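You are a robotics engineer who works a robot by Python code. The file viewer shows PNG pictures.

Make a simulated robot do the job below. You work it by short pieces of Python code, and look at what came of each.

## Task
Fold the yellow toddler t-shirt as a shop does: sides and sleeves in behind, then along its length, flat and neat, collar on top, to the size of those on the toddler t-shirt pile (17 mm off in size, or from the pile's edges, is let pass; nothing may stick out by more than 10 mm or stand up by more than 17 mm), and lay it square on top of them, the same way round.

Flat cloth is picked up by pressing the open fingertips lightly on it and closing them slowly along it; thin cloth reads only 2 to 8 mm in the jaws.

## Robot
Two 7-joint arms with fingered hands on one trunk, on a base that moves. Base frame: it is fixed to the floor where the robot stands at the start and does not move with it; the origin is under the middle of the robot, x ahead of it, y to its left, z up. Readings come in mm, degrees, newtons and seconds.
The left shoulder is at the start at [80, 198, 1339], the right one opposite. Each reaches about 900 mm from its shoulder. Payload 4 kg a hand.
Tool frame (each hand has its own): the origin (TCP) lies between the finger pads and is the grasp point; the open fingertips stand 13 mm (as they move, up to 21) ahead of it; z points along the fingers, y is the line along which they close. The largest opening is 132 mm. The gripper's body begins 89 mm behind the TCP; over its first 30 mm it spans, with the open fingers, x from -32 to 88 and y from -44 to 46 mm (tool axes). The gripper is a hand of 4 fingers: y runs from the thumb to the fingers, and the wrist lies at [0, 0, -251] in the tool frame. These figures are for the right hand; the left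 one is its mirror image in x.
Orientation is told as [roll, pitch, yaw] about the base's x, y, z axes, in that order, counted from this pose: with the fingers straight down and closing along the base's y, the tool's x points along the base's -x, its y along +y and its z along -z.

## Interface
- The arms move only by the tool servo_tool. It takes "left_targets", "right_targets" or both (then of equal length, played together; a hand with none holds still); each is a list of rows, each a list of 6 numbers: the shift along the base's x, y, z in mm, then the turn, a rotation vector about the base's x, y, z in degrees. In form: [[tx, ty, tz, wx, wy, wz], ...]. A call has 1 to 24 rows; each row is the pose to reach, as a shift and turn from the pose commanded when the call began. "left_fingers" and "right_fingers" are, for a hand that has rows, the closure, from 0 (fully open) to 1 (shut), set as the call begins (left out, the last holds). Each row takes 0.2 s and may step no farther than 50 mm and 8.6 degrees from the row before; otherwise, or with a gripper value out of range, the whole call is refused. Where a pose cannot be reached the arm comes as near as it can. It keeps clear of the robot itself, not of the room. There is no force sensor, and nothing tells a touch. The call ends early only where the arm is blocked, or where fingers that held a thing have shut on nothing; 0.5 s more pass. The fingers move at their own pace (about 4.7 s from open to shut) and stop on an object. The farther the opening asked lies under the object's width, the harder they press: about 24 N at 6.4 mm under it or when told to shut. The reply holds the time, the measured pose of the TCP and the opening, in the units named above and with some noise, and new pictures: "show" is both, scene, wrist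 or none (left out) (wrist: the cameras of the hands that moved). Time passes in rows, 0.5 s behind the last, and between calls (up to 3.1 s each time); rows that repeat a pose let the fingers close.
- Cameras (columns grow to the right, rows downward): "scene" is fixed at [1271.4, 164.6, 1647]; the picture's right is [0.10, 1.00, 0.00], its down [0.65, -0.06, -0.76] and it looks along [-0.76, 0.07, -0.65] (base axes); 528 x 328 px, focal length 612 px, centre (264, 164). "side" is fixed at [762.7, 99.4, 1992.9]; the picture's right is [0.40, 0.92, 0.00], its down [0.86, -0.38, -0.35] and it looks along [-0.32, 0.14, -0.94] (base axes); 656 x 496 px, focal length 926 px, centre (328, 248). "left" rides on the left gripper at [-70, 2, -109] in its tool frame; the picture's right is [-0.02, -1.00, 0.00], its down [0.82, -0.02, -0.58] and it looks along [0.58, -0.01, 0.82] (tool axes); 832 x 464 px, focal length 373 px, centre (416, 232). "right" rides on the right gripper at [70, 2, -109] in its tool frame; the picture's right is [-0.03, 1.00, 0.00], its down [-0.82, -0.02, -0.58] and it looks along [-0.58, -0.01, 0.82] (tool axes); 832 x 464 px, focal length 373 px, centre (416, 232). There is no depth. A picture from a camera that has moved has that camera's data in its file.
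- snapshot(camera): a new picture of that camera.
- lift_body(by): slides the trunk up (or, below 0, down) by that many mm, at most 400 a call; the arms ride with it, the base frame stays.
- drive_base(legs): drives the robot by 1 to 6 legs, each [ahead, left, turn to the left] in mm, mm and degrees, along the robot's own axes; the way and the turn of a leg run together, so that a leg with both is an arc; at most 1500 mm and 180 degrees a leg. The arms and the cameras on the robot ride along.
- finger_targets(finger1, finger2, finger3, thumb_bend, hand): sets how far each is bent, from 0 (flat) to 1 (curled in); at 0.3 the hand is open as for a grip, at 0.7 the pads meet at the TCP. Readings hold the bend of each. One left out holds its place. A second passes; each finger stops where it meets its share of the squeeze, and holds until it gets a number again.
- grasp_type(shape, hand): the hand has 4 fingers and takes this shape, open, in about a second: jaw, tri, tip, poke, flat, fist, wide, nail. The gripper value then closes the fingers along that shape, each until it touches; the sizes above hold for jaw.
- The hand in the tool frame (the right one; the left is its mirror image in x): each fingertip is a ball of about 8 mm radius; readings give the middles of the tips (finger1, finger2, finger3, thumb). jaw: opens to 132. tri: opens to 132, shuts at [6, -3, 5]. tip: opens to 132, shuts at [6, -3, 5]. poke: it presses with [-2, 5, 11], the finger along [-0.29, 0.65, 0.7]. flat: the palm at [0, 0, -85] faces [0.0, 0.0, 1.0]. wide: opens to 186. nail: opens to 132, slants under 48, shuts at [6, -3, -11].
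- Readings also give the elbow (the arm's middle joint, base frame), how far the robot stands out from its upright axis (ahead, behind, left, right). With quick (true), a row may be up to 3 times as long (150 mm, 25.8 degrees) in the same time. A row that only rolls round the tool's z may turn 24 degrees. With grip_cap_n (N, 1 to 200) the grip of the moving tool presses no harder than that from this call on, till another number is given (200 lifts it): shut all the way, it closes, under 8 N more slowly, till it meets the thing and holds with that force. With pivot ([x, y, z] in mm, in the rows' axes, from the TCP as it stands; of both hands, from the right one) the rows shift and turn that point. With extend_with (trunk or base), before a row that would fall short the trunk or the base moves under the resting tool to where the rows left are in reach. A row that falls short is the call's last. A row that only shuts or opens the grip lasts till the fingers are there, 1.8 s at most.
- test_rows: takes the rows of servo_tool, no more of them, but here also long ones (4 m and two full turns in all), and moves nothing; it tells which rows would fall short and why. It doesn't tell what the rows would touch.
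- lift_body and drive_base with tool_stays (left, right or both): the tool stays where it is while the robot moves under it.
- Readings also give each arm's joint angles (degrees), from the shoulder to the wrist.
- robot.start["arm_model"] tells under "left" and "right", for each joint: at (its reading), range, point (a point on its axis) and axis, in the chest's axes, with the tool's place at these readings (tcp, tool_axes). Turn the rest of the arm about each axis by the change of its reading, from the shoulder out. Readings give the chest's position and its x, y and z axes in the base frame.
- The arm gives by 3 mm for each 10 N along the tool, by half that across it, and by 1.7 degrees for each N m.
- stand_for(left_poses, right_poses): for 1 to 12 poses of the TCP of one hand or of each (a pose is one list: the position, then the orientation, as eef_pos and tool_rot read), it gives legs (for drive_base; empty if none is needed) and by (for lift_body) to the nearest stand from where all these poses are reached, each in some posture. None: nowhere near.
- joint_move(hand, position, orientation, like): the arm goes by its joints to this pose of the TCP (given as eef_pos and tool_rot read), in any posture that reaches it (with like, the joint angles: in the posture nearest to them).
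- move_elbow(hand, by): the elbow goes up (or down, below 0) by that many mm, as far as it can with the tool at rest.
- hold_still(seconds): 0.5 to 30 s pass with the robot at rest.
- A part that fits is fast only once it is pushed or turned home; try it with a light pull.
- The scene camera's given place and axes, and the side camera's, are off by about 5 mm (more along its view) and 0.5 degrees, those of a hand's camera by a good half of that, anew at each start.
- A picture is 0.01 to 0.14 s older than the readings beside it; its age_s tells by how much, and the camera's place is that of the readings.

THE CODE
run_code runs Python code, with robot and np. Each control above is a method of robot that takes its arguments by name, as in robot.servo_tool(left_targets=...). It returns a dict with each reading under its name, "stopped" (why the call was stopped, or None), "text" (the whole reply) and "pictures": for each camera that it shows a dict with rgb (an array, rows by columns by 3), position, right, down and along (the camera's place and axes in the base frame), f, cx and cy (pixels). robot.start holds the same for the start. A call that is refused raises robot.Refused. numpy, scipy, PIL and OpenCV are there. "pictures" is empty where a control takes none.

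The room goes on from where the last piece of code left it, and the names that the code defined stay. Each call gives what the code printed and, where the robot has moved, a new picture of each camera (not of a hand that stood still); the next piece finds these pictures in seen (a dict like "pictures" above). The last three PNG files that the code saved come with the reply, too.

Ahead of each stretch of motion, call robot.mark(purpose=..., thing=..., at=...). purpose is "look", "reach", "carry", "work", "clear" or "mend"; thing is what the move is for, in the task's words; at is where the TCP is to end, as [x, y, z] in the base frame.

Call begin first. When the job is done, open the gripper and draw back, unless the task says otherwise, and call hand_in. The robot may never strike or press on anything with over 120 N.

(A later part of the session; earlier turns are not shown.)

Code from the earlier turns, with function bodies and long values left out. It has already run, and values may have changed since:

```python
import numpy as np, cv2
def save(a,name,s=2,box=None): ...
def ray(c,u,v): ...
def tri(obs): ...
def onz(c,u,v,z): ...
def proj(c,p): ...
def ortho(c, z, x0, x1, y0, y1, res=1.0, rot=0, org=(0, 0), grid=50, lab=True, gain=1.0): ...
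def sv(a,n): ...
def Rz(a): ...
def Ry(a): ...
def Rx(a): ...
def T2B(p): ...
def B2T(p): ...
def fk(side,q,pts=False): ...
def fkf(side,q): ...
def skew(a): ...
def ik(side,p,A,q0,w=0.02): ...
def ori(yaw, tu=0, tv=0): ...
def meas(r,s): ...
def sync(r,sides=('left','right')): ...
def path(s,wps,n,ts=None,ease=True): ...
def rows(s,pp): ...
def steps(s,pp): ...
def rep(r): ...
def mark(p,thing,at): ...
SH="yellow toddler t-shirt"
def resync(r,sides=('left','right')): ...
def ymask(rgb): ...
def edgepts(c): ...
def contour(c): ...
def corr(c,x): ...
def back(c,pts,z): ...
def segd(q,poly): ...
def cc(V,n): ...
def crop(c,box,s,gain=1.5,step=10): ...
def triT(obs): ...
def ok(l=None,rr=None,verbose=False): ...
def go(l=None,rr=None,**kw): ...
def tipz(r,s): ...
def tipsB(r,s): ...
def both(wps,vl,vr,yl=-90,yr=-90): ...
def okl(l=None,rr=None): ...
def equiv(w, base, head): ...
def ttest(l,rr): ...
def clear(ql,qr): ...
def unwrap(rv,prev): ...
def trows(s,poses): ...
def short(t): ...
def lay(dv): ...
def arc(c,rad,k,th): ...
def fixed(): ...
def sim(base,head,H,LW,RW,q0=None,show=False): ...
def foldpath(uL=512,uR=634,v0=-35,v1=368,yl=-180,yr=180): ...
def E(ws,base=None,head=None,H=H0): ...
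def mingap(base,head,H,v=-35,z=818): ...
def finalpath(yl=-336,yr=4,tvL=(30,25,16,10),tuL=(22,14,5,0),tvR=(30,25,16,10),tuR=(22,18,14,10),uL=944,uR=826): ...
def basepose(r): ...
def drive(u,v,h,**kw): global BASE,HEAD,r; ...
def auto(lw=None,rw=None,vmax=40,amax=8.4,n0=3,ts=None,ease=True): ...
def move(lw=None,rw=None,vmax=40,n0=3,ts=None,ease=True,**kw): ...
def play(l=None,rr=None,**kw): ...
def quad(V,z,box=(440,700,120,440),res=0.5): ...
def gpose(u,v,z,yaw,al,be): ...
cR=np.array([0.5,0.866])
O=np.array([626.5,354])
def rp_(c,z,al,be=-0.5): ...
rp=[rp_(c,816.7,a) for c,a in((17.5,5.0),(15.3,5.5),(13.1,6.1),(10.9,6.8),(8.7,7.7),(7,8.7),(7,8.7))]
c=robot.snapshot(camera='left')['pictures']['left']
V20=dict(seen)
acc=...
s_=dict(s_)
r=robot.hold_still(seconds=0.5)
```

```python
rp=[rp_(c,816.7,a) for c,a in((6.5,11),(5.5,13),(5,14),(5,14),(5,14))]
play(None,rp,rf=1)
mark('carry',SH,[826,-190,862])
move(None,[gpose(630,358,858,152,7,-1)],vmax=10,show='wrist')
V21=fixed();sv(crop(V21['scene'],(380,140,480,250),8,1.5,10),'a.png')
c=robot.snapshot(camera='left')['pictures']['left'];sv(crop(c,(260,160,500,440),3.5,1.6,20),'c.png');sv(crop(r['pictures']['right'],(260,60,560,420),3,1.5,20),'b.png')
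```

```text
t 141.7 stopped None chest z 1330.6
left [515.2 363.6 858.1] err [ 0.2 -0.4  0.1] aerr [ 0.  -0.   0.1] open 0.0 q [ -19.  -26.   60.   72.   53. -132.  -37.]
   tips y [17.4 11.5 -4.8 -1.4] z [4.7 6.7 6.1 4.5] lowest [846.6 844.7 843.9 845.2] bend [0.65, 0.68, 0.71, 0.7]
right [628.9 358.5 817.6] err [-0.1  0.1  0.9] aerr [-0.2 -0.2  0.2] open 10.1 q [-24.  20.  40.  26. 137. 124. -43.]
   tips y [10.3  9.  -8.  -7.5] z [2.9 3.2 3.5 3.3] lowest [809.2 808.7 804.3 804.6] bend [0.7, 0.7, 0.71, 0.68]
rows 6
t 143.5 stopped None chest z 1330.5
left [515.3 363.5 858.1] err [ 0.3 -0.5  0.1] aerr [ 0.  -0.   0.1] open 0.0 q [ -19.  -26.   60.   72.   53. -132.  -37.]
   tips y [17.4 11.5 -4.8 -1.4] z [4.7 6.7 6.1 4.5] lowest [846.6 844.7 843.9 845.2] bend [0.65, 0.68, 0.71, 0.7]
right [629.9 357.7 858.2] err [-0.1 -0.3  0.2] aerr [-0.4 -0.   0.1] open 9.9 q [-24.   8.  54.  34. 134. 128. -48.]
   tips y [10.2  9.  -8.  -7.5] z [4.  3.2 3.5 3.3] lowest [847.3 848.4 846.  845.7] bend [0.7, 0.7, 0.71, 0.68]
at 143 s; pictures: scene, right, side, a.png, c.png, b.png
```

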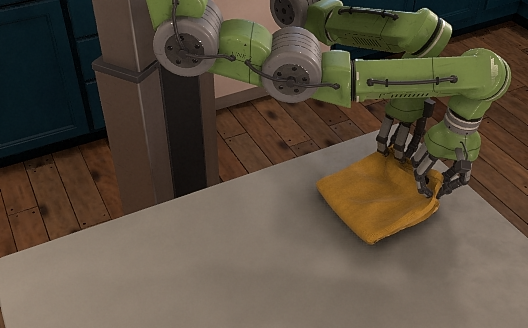

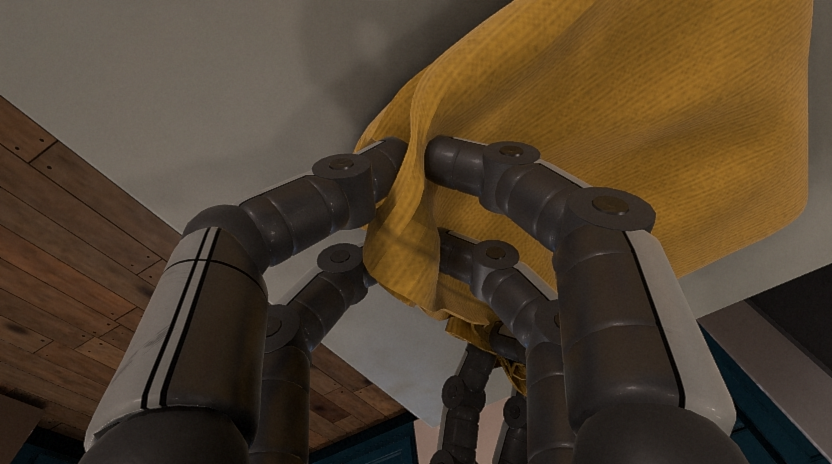

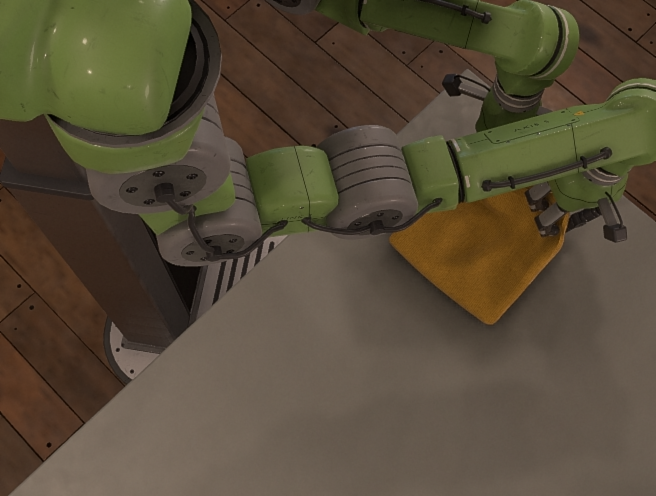

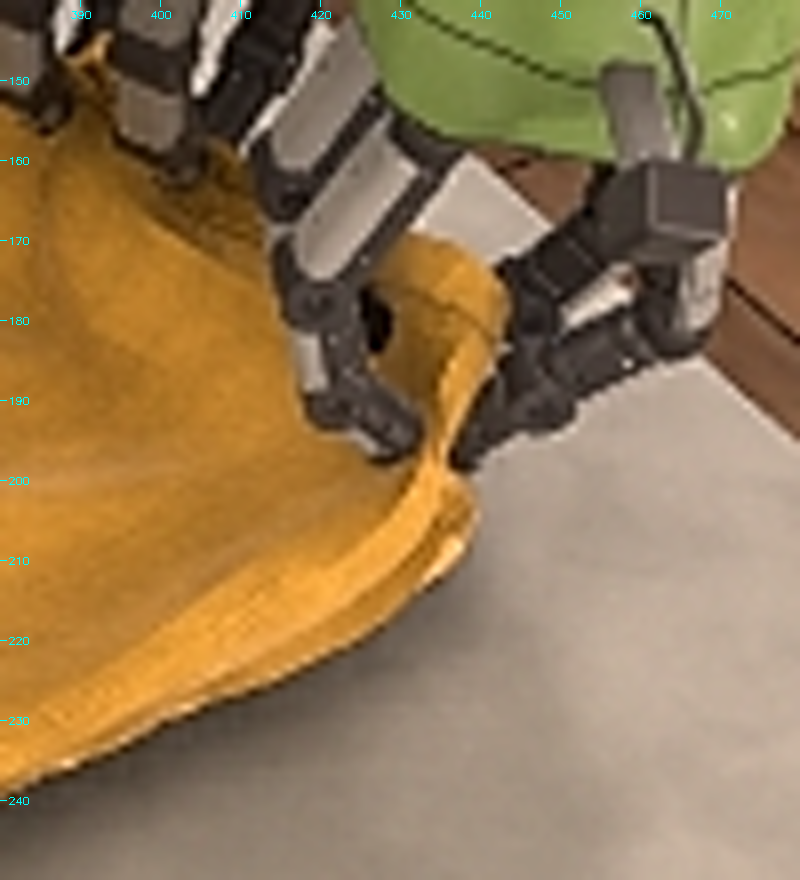

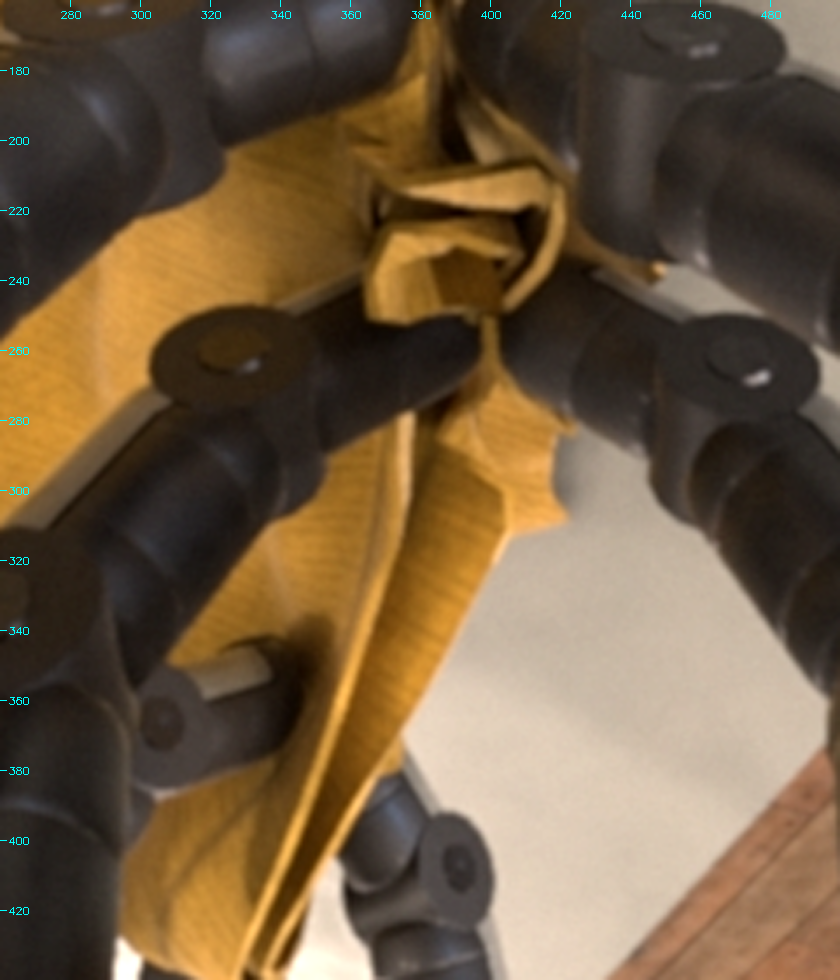

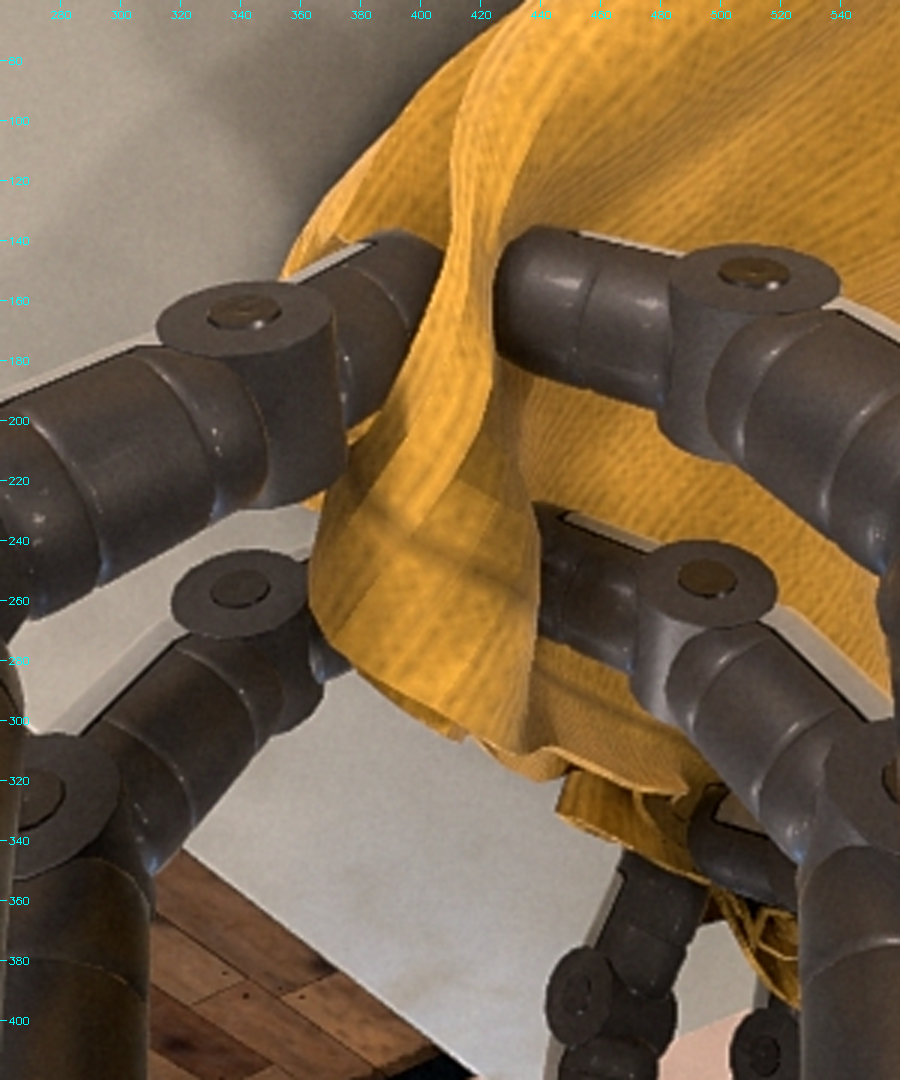

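```python
V21['left']=c;V21['right']=r['pictures']['right']
Sd,Cs,Lc,Rc=[cc(V21,k) for k in('side','scene','left','right')]
# tie the left camera to its own fingertips, to take out its sideways offset
print('left tips in picture',[proj(Lc,t).round(1).tolist() for t in tipsB(r,'left')])
print('right tips in left picture',[proj(Lc,t).round(1).tolist() for t in tipsB(r,'right')])
print('far corner',triT([(Cs,439.5,204),(Rc,354,152)]))
print('far collar tip',triT([(Lc,421,308),(Rc,362,228)]))
for z in(805,815,825): print(z,back(Lc,[[421,308],[418,293]],z)[:,:2].round().tolist(),back(Rc,[[354,152],[362,228]],z)[:,:2].round().tolist())
print('right tips',[B2T(t).round().tolist() for t in tipsB(r,'right')]);print('left tips',[B2T(t).round().tolist() for t in tipsB(r,'left')])
```

```text
left tips in picture [[344.8, 162.5], [369.1, 247.1], [410.8, 250.3], [401.9, 164.8]]
right tips in left picture [[279.8, 374.8], [323.5, 356.1], [349.1, 368.8], [305.5, 388.1]]
far corner (array([645.3, 371.3, 822.1]), [1.5, 1.5])
far collar tip (array([604.8, 400.2, 808.1]), [3.8, 3.8])
805 [[609.0, 405.0], [598.0, 399.0]] [[640.0, 376.0], [604.0, 397.0]]
815 [[599.0, 402.0], [588.0, 396.0]] [[644.0, 374.0], [610.0, 393.0]]
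825 [[588.0, 399.0], [578.0, 393.0]] [[648.0, 371.0], [615.0, 390.0]]
right tips [[641.0, 340.0, 855.0], [610.0, 358.0, 856.0], [618.0, 373.0, 854.0], [649.0, 355.0, 854.0]]
left tips [[504.0, 340.0, 855.0], [536.0, 358.0, 853.0], [531.0, 374.0, 852.0], [498.0, 358.0, 853.0]]
at 143 s; pictures: none, as the robot has not moved
```

```python
mark('mend',SH,[624,345,850])
move([gpose(519,352,895,-160,5,1)],[gpose(624,345,858,152,22,-1)],vmax=10,show='wrist')
V22=fixed();V22.update(r['pictures']);sv(crop(V22['scene'],(370,120,480,250),7,1.5,10),'a.png')
sv(crop(V22['left'],(260,160,500,440),3.5,1.6,20),'c.png');sv(crop(V22['right'],(260,60,560,420),3,1.5,20),'b.png')
```

```text
rows 6
t 145.0 stopped None chest z 1330.5
left [519.  352.2 894.8] err [-0.   0.2 -0.2] aerr [ 0.  -0.   0.1] open 0.0 q [ -21.  -29.   68.   70.   58. -139.  -30.]
   tips y [17.4 11.5 -4.8 -1.4] z [4.7 6.7 6.1 4.5] lowest [883.3 881.4 880.6 881.9] bend [0.65, 0.68, 0.71, 0.7]
right [624.2 345.3 858.3] err [0.2 0.3 0.3] aerr [-0.2 -0.  -0. ] open 9.7 q [-24.  25.  44.  16. 128. 137. -52.]
   tips y [10.2  8.9 -7.2 -7.5] z [4.  4.  2.4 3.3] lowest [850.3 850.1 845.5 844.3] bend [0.7, 0.7, 0.71, 0.68]
at 145 s; pictures: scene, right, left, side, a.png, c.png, b.png
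```

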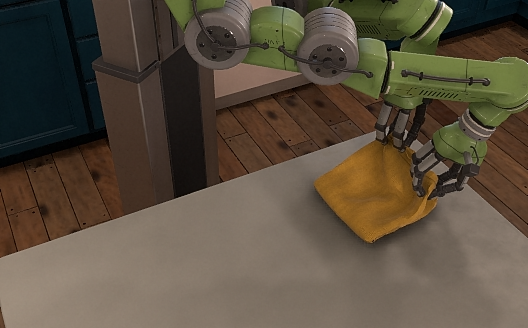

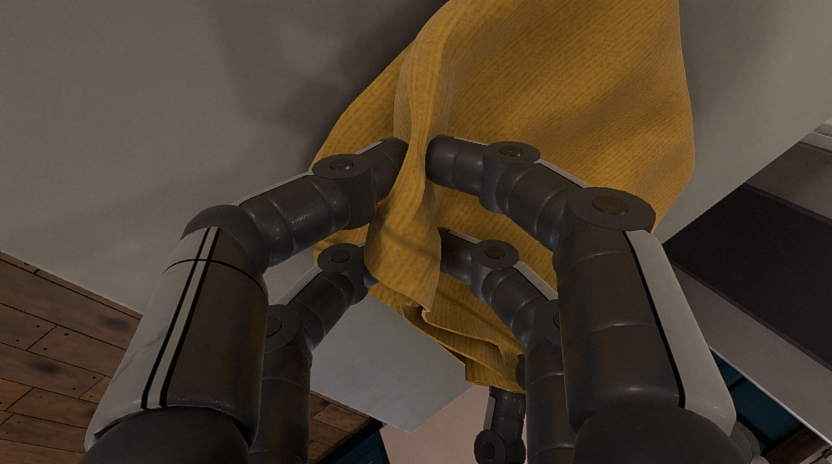

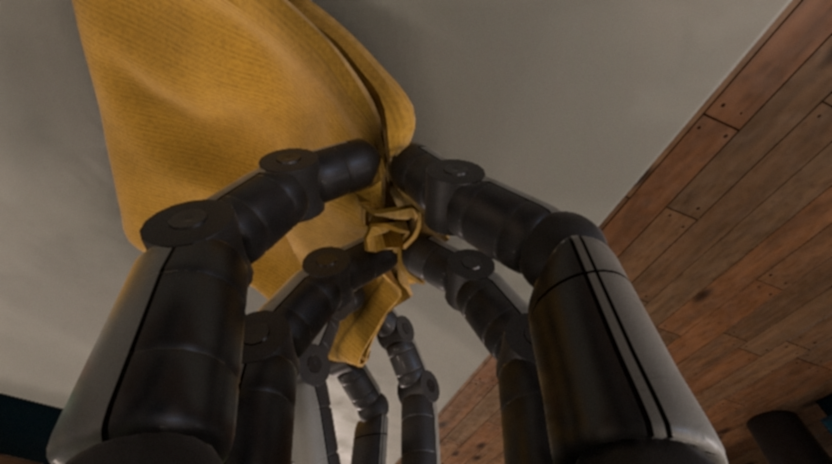

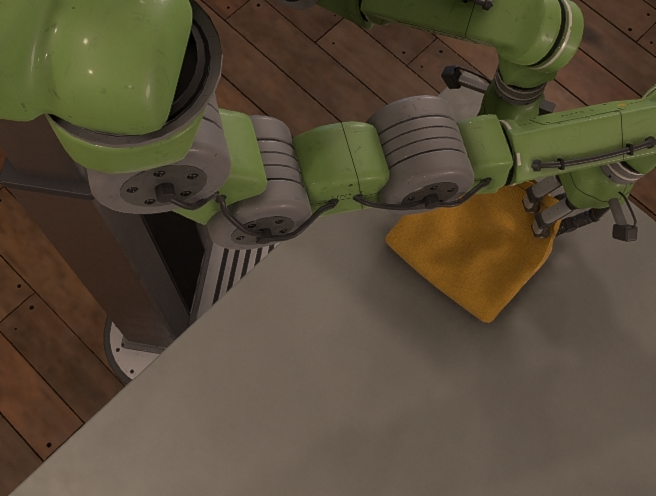

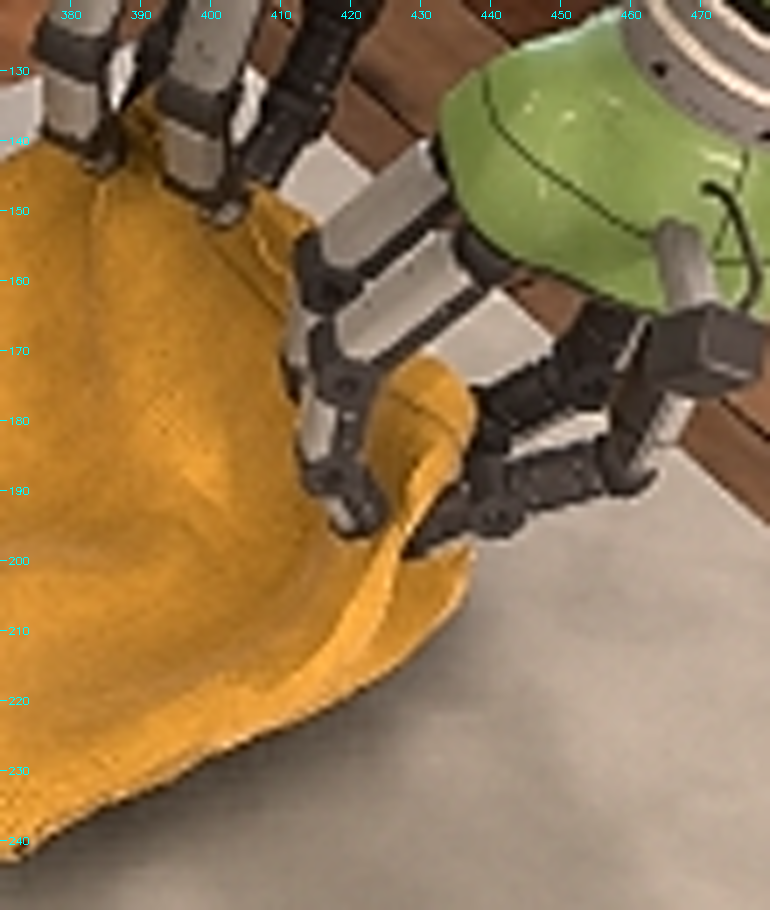

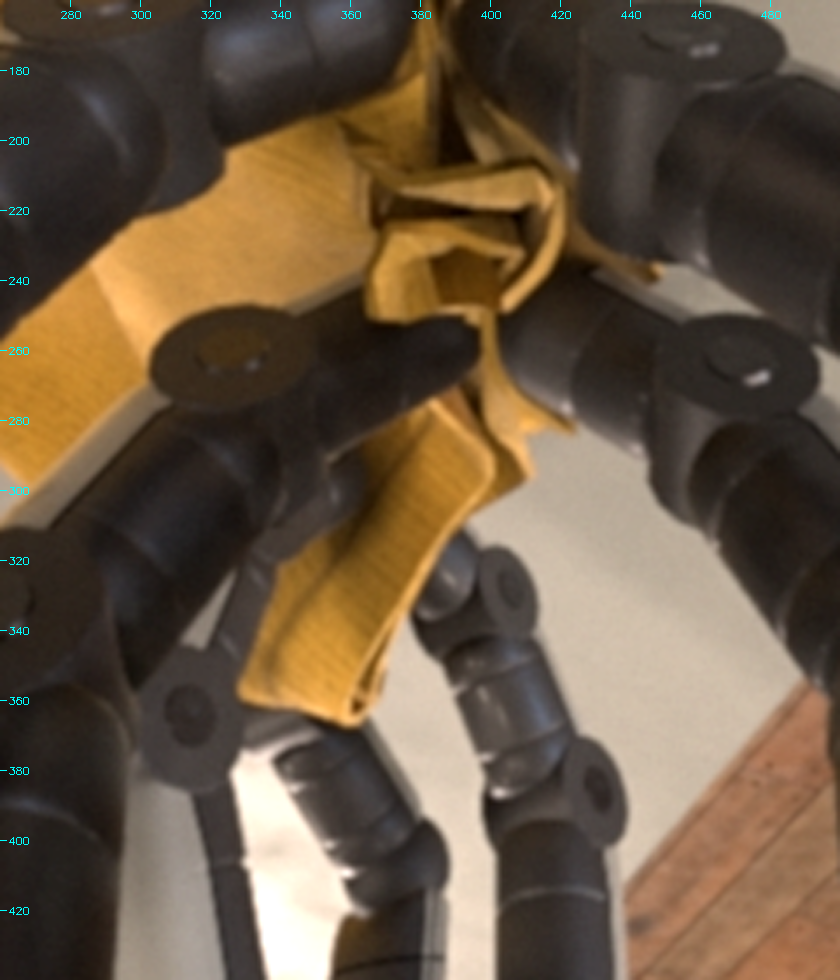

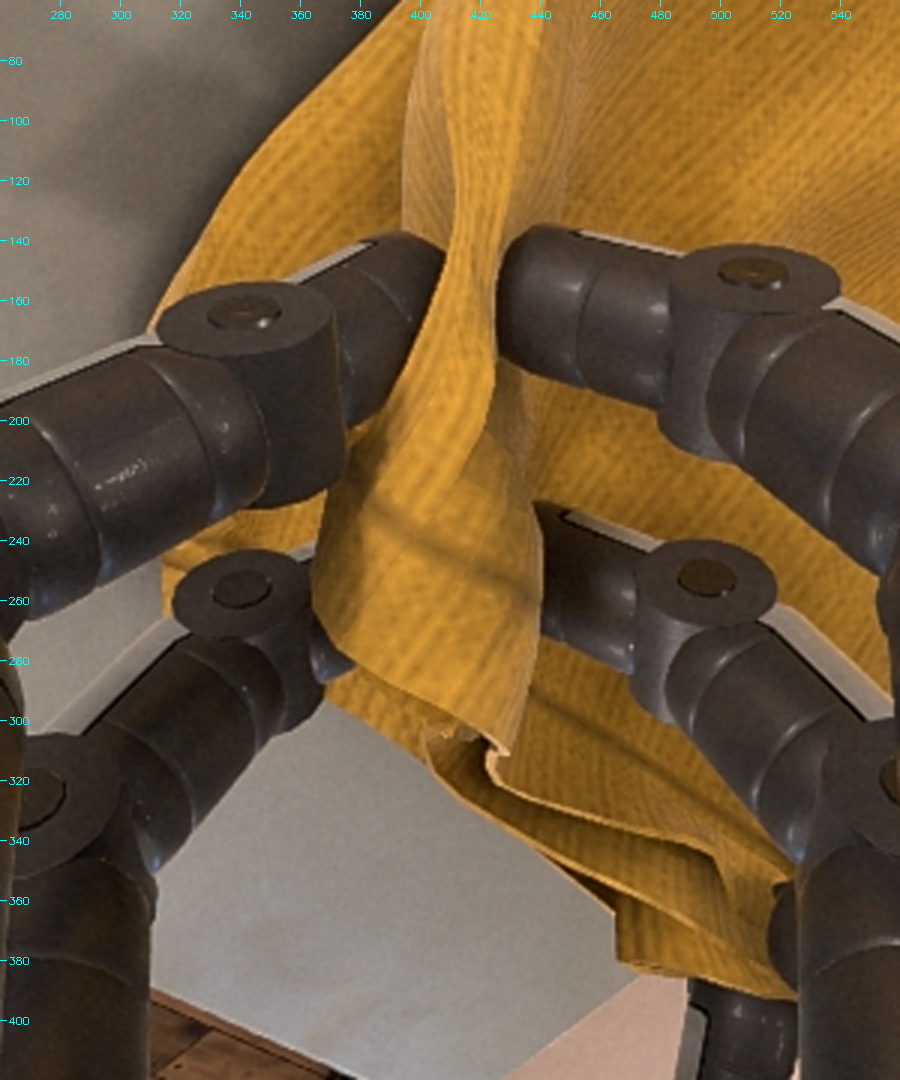

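```python
import inspect
V23=fixed()
for n in ('left','right'):
    V23[n]=robot.snapshot(camera=n)['pictures'][n]
from PIL import Image
sv(np.array(Image.fromarray(V23['right']['rgb']).resize((1664,928),Image.LANCZOS)),'a.png')
sv(np.array(Image.fromarray(V23['left']['rgb']).resize((1664,928),Image.LANCZOS)),'b.png')
c=cc(V23,'scene'); print(proj(c,np.array([T2B([600,350,830])])) if False else '')
a=crop(cc(V23,'scene'),(330,110,528,260),6)
sv(a,'c.png')
```

```text
at 145 s; pictures: a.png, b.png, c.png
```

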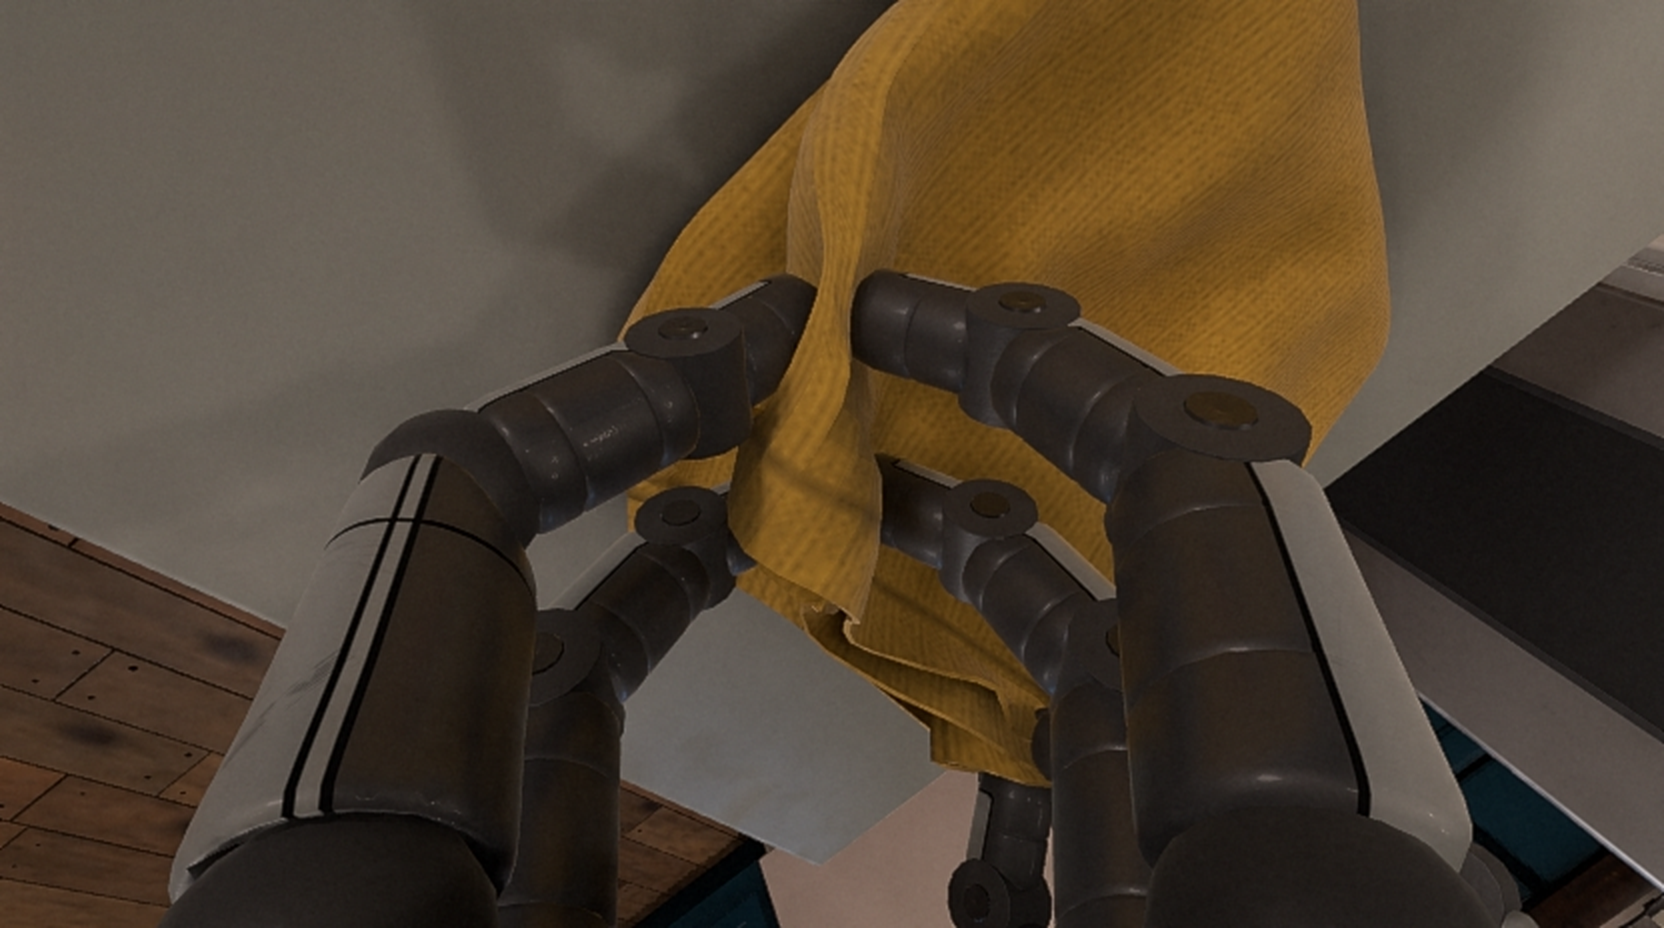

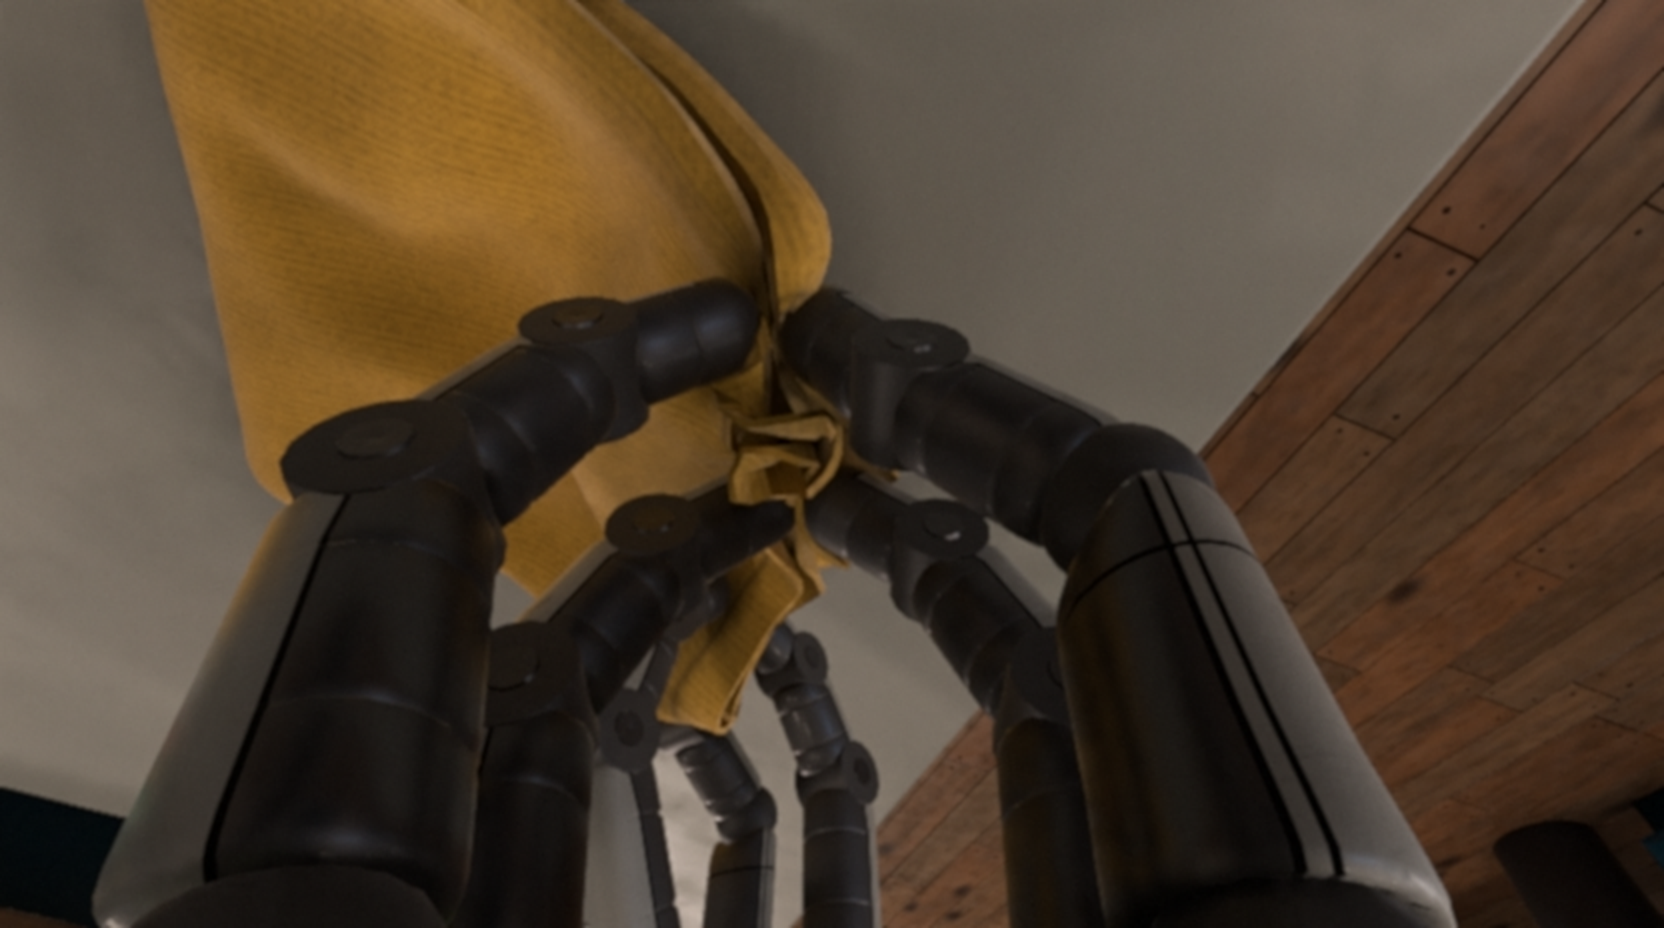

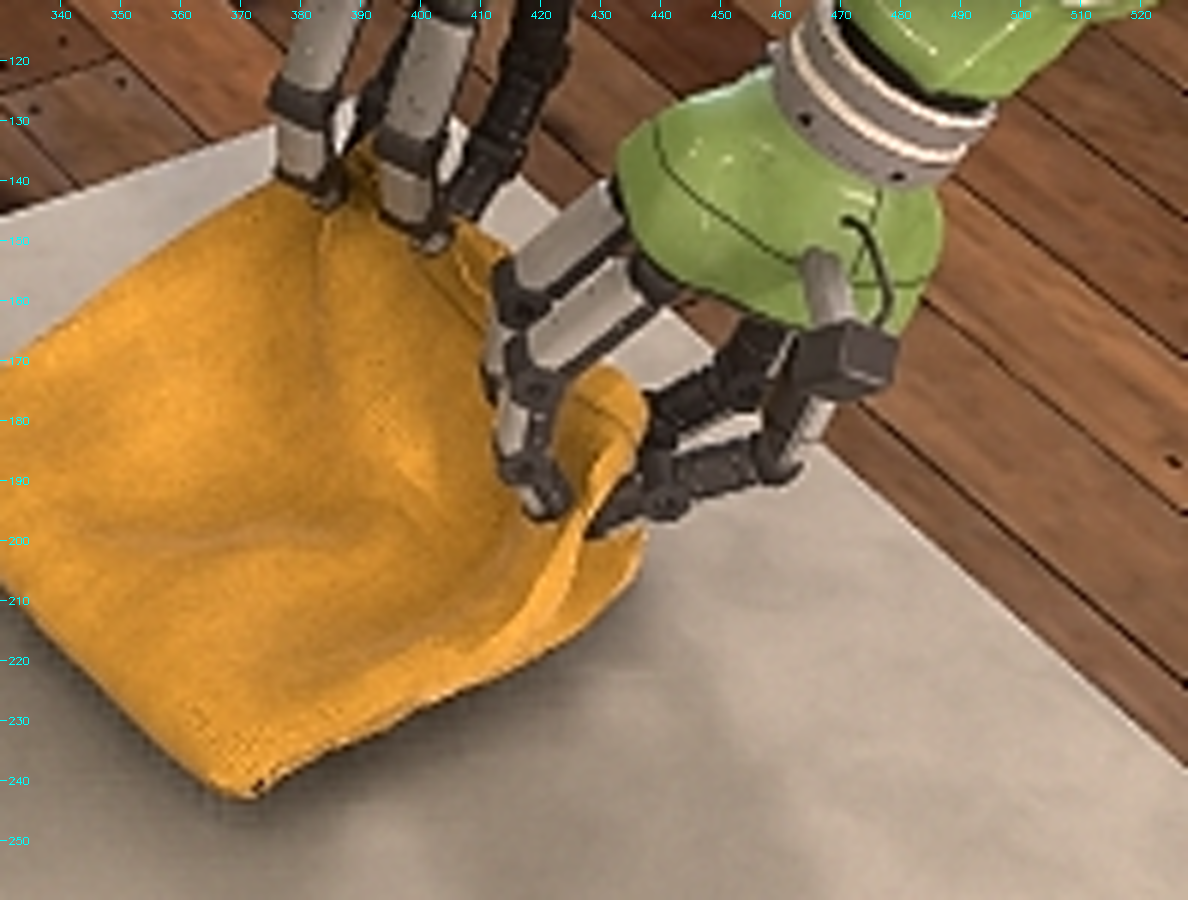

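```python
cR=cc(V23,'right');cL=cc(V23,'left');cS=cc(V23,'scene');cD=cc(V23,'side')
print(triT([(cR,310,171),(cS,437,200)]))
print(triT([(cR,310,171),(cS,437,204)]))
print(triT([(cR,314,265),(cL,411,296)]))
print(triT([(cR,314,248),(cL,411,296)]))
print(triT([(cR,314,265),(cL,423,283)]))
print(triT([(cR,314,248),(cL,423,283)]))
print('tips R',[np.round(B2T(p),1) for p in tipsB(r,'right')])
print('tips L',[np.round(B2T(p),1) for p in tipsB(r,'left')])
sv(crop(cR,(270,100,560,420),4,gain=2.0),'a.png')
sv(crop(cL,(300,130,500,400),5,gain=2.0),'b.png')
p=proj(cD,np.array(T2B([580,330,840])));print(p)
p=np.array(p).ravel()
sv(crop(cD,(int(p[0]-130),int(p[1]-110),min(656,int(p[0]+110)),int(p[1]+110)),5,gain=1.3),'c.png')
```

```text
(array([645.2, 364.5, 833.5]), [3.5, 3.5])
(array([642.1, 367.4, 821.1]), [1.0, 1.0])
(array([615.8, 389.1, 833. ]), [2.7, 2.7])
(array([619.2, 387.7, 828.8]), [0.2, 0.2])
(array([609.4, 393.4, 824.3]), [1.9, 1.9])
(array([612.9, 391.9, 819.5]), [0.9, 0.9])
tips R [array([634.3, 326.8, 858.3]), array([604.2, 345.6, 858.1]), array([611.3, 359.4, 853.5]), array([642.7, 341.2, 852.3])]
tips L [array([507.7, 329.1, 891.3]), array([540. , 347.1, 889.4]), array([535. , 362.6, 888.6]), array([501.5, 346.8, 889.9])]
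[512.1 210.6]
at 145 s; pictures: a.png, b.png, c.png
```

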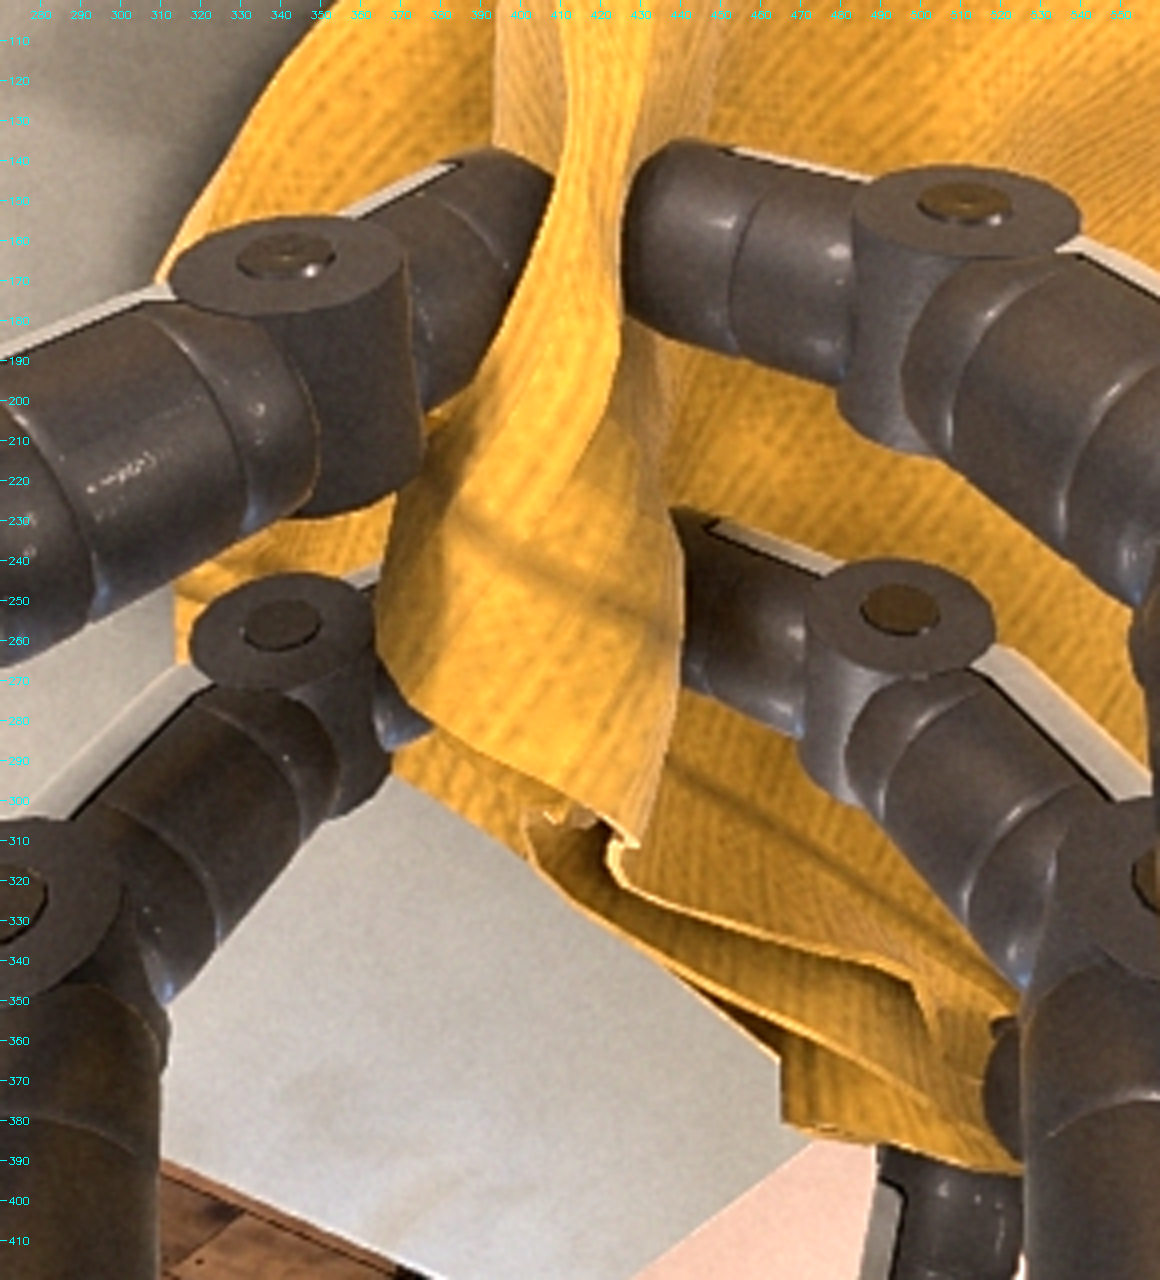

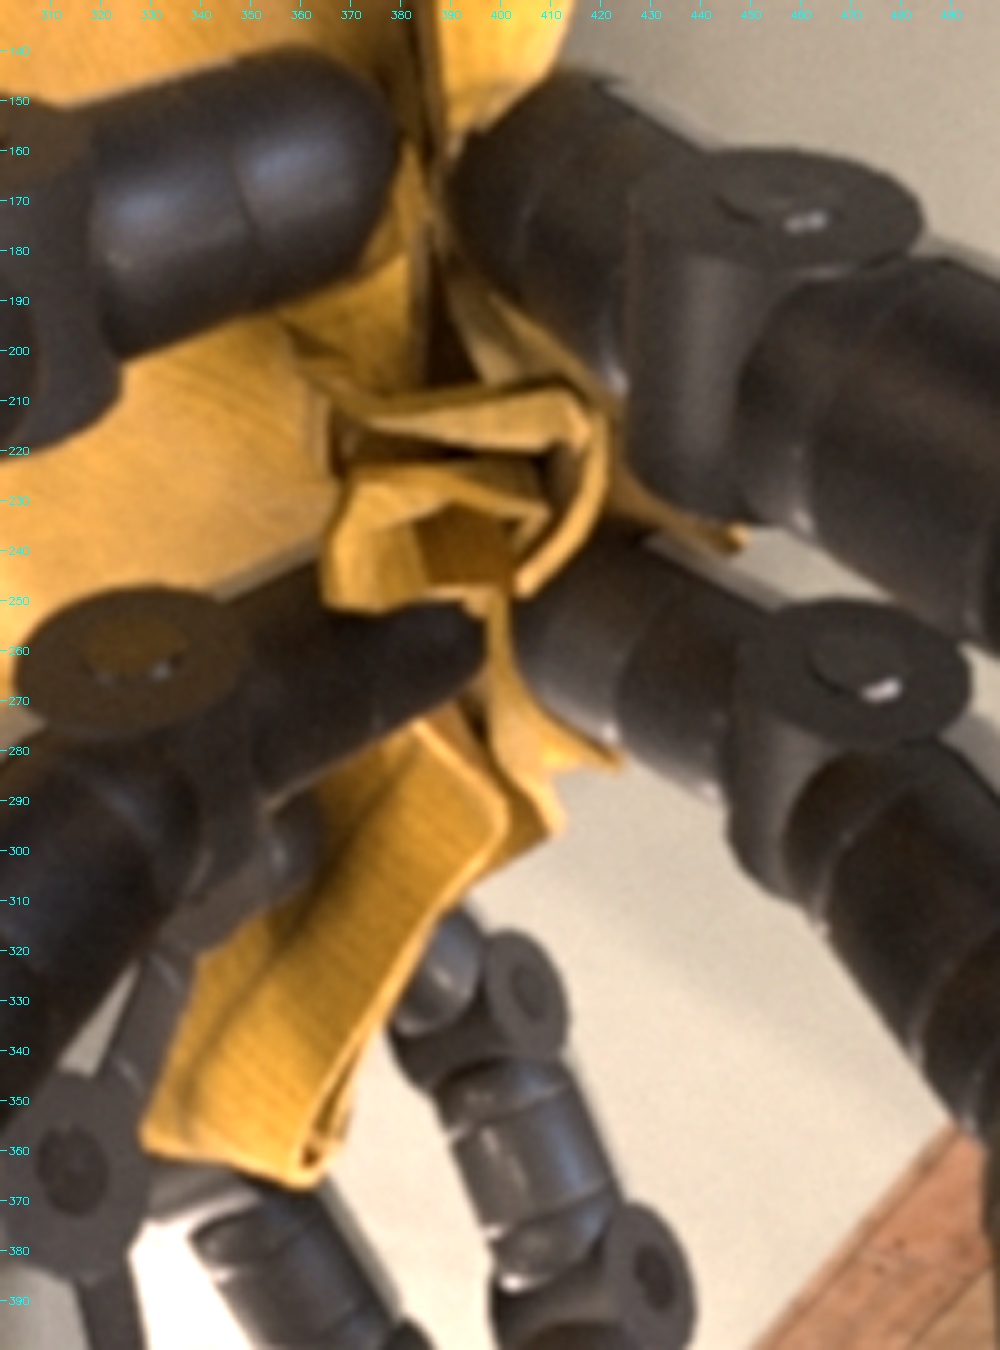

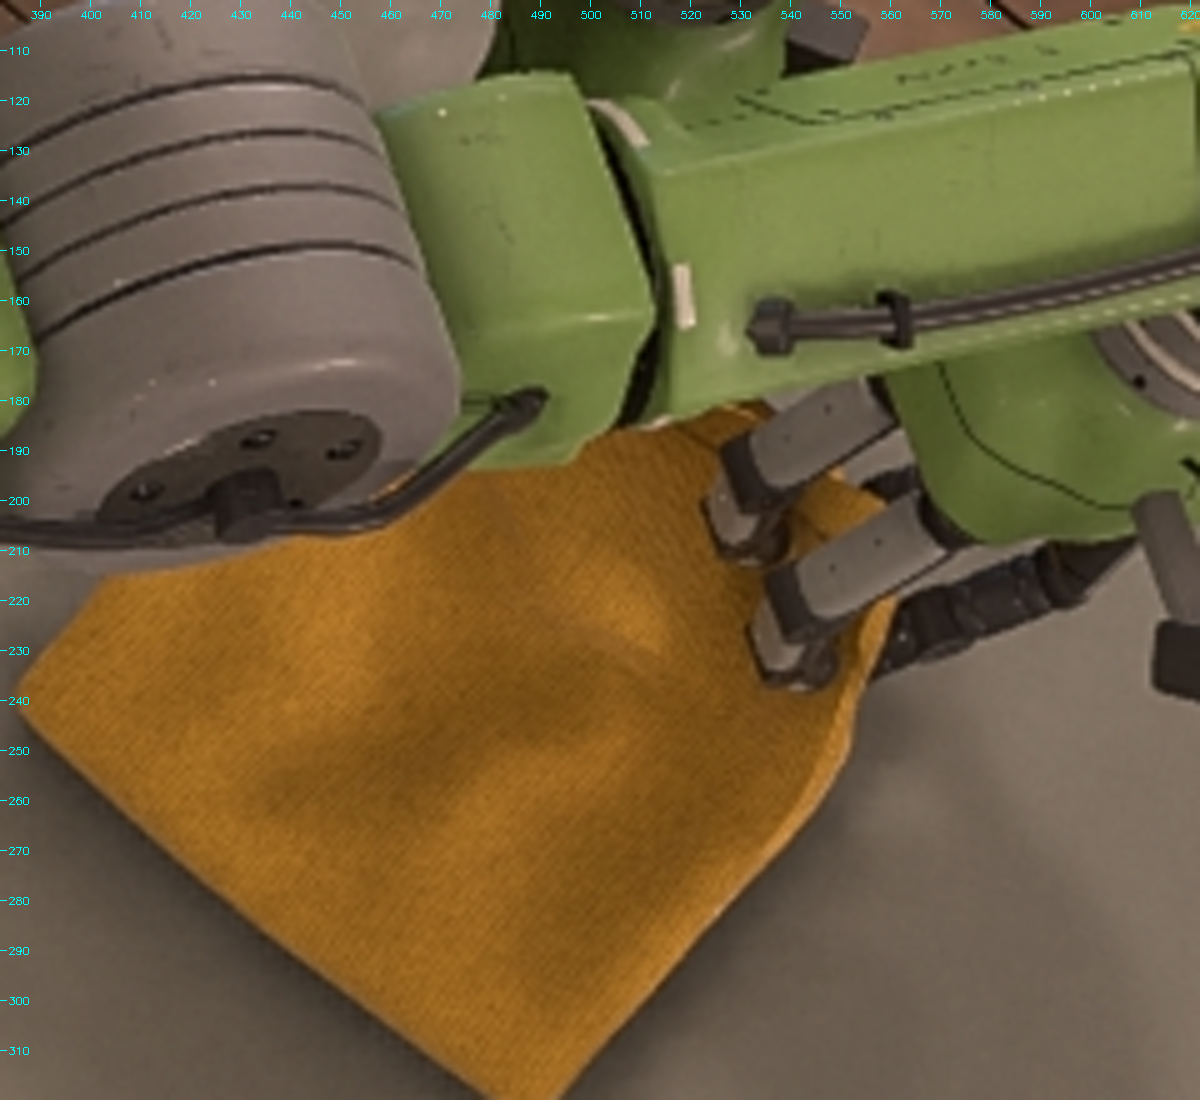

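```python
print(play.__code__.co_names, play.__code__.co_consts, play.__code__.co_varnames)
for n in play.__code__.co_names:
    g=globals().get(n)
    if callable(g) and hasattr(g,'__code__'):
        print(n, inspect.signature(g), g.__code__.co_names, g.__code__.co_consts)
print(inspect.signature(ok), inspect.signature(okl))
p1=gpose(620,329,846,152,22,-1)
print(okl(None,[p1]) if True else '')
```

```text
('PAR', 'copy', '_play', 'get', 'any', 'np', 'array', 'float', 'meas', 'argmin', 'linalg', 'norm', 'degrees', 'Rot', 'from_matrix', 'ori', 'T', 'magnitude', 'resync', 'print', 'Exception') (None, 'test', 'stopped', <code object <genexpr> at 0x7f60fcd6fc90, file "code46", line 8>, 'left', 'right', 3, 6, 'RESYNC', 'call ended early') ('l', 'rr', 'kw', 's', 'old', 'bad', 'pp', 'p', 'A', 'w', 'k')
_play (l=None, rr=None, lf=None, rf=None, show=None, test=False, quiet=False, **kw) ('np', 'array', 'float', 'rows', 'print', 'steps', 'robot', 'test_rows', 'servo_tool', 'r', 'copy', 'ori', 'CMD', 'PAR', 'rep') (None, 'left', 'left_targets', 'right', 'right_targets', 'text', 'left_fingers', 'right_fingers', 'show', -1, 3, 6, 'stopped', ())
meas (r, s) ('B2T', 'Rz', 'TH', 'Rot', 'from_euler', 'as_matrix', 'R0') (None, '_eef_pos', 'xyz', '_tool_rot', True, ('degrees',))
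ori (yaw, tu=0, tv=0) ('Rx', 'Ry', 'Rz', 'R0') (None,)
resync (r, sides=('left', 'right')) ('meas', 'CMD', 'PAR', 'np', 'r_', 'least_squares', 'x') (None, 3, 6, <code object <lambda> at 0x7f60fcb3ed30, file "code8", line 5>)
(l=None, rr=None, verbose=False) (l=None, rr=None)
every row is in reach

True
at 145 s; pictures: scene, side
```

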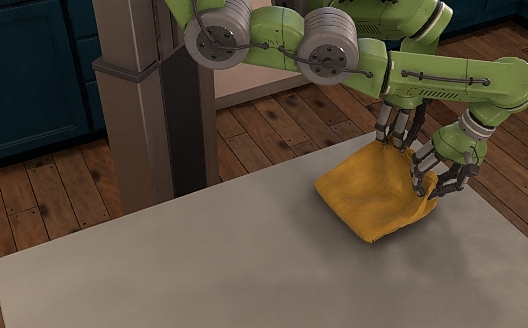

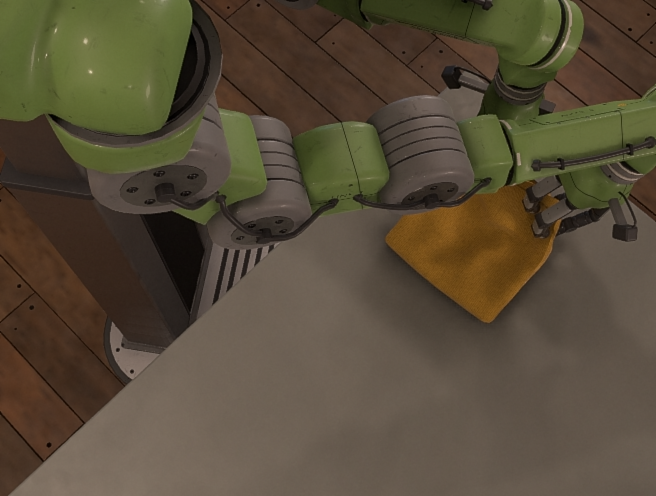

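```python
mark('mend',SH,[620,329,846])
r=robot.finger_targets(finger3=0.32,hand='right')
print(r['stopped'],r['right_bend'],r['right_fingertips'],r['right_opening'])
print('tips R',[np.round(B2T(p),1) for p in tipsB(r,'right')])
V24=fixed()
for n in ('left','right'):
    V24[n]=robot.snapshot(camera=n)['pictures'][n]
sv(crop(cc(V24,'scene'),(330,110,528,260),6),'c.png')
sv(crop(cc(V24,'right'),(100,60,640,464),2,gain=2.0,step=20),'a.png')
sv(crop(cc(V24,'left'),(300,130,560,420),4,gain=2.0),'b.png')
```

```text
None [0.7, 0.83, 0.4, 0.68] [[17.9, 10.2, 4.0], [-17.4, -17.4, -9.4], [-18.5, -58.5, 8.4], [18.1, -7.5, 3.3]] 1.7
tips R [array([633.9, 326.4, 858.2]), array([618.6, 370.6, 860.5]), array([633.1, 398.5, 828.7]), array([642.4, 340.8, 852.2])]
at 147 s; pictures: scene, right, side, c.png, a.png, b.png
```

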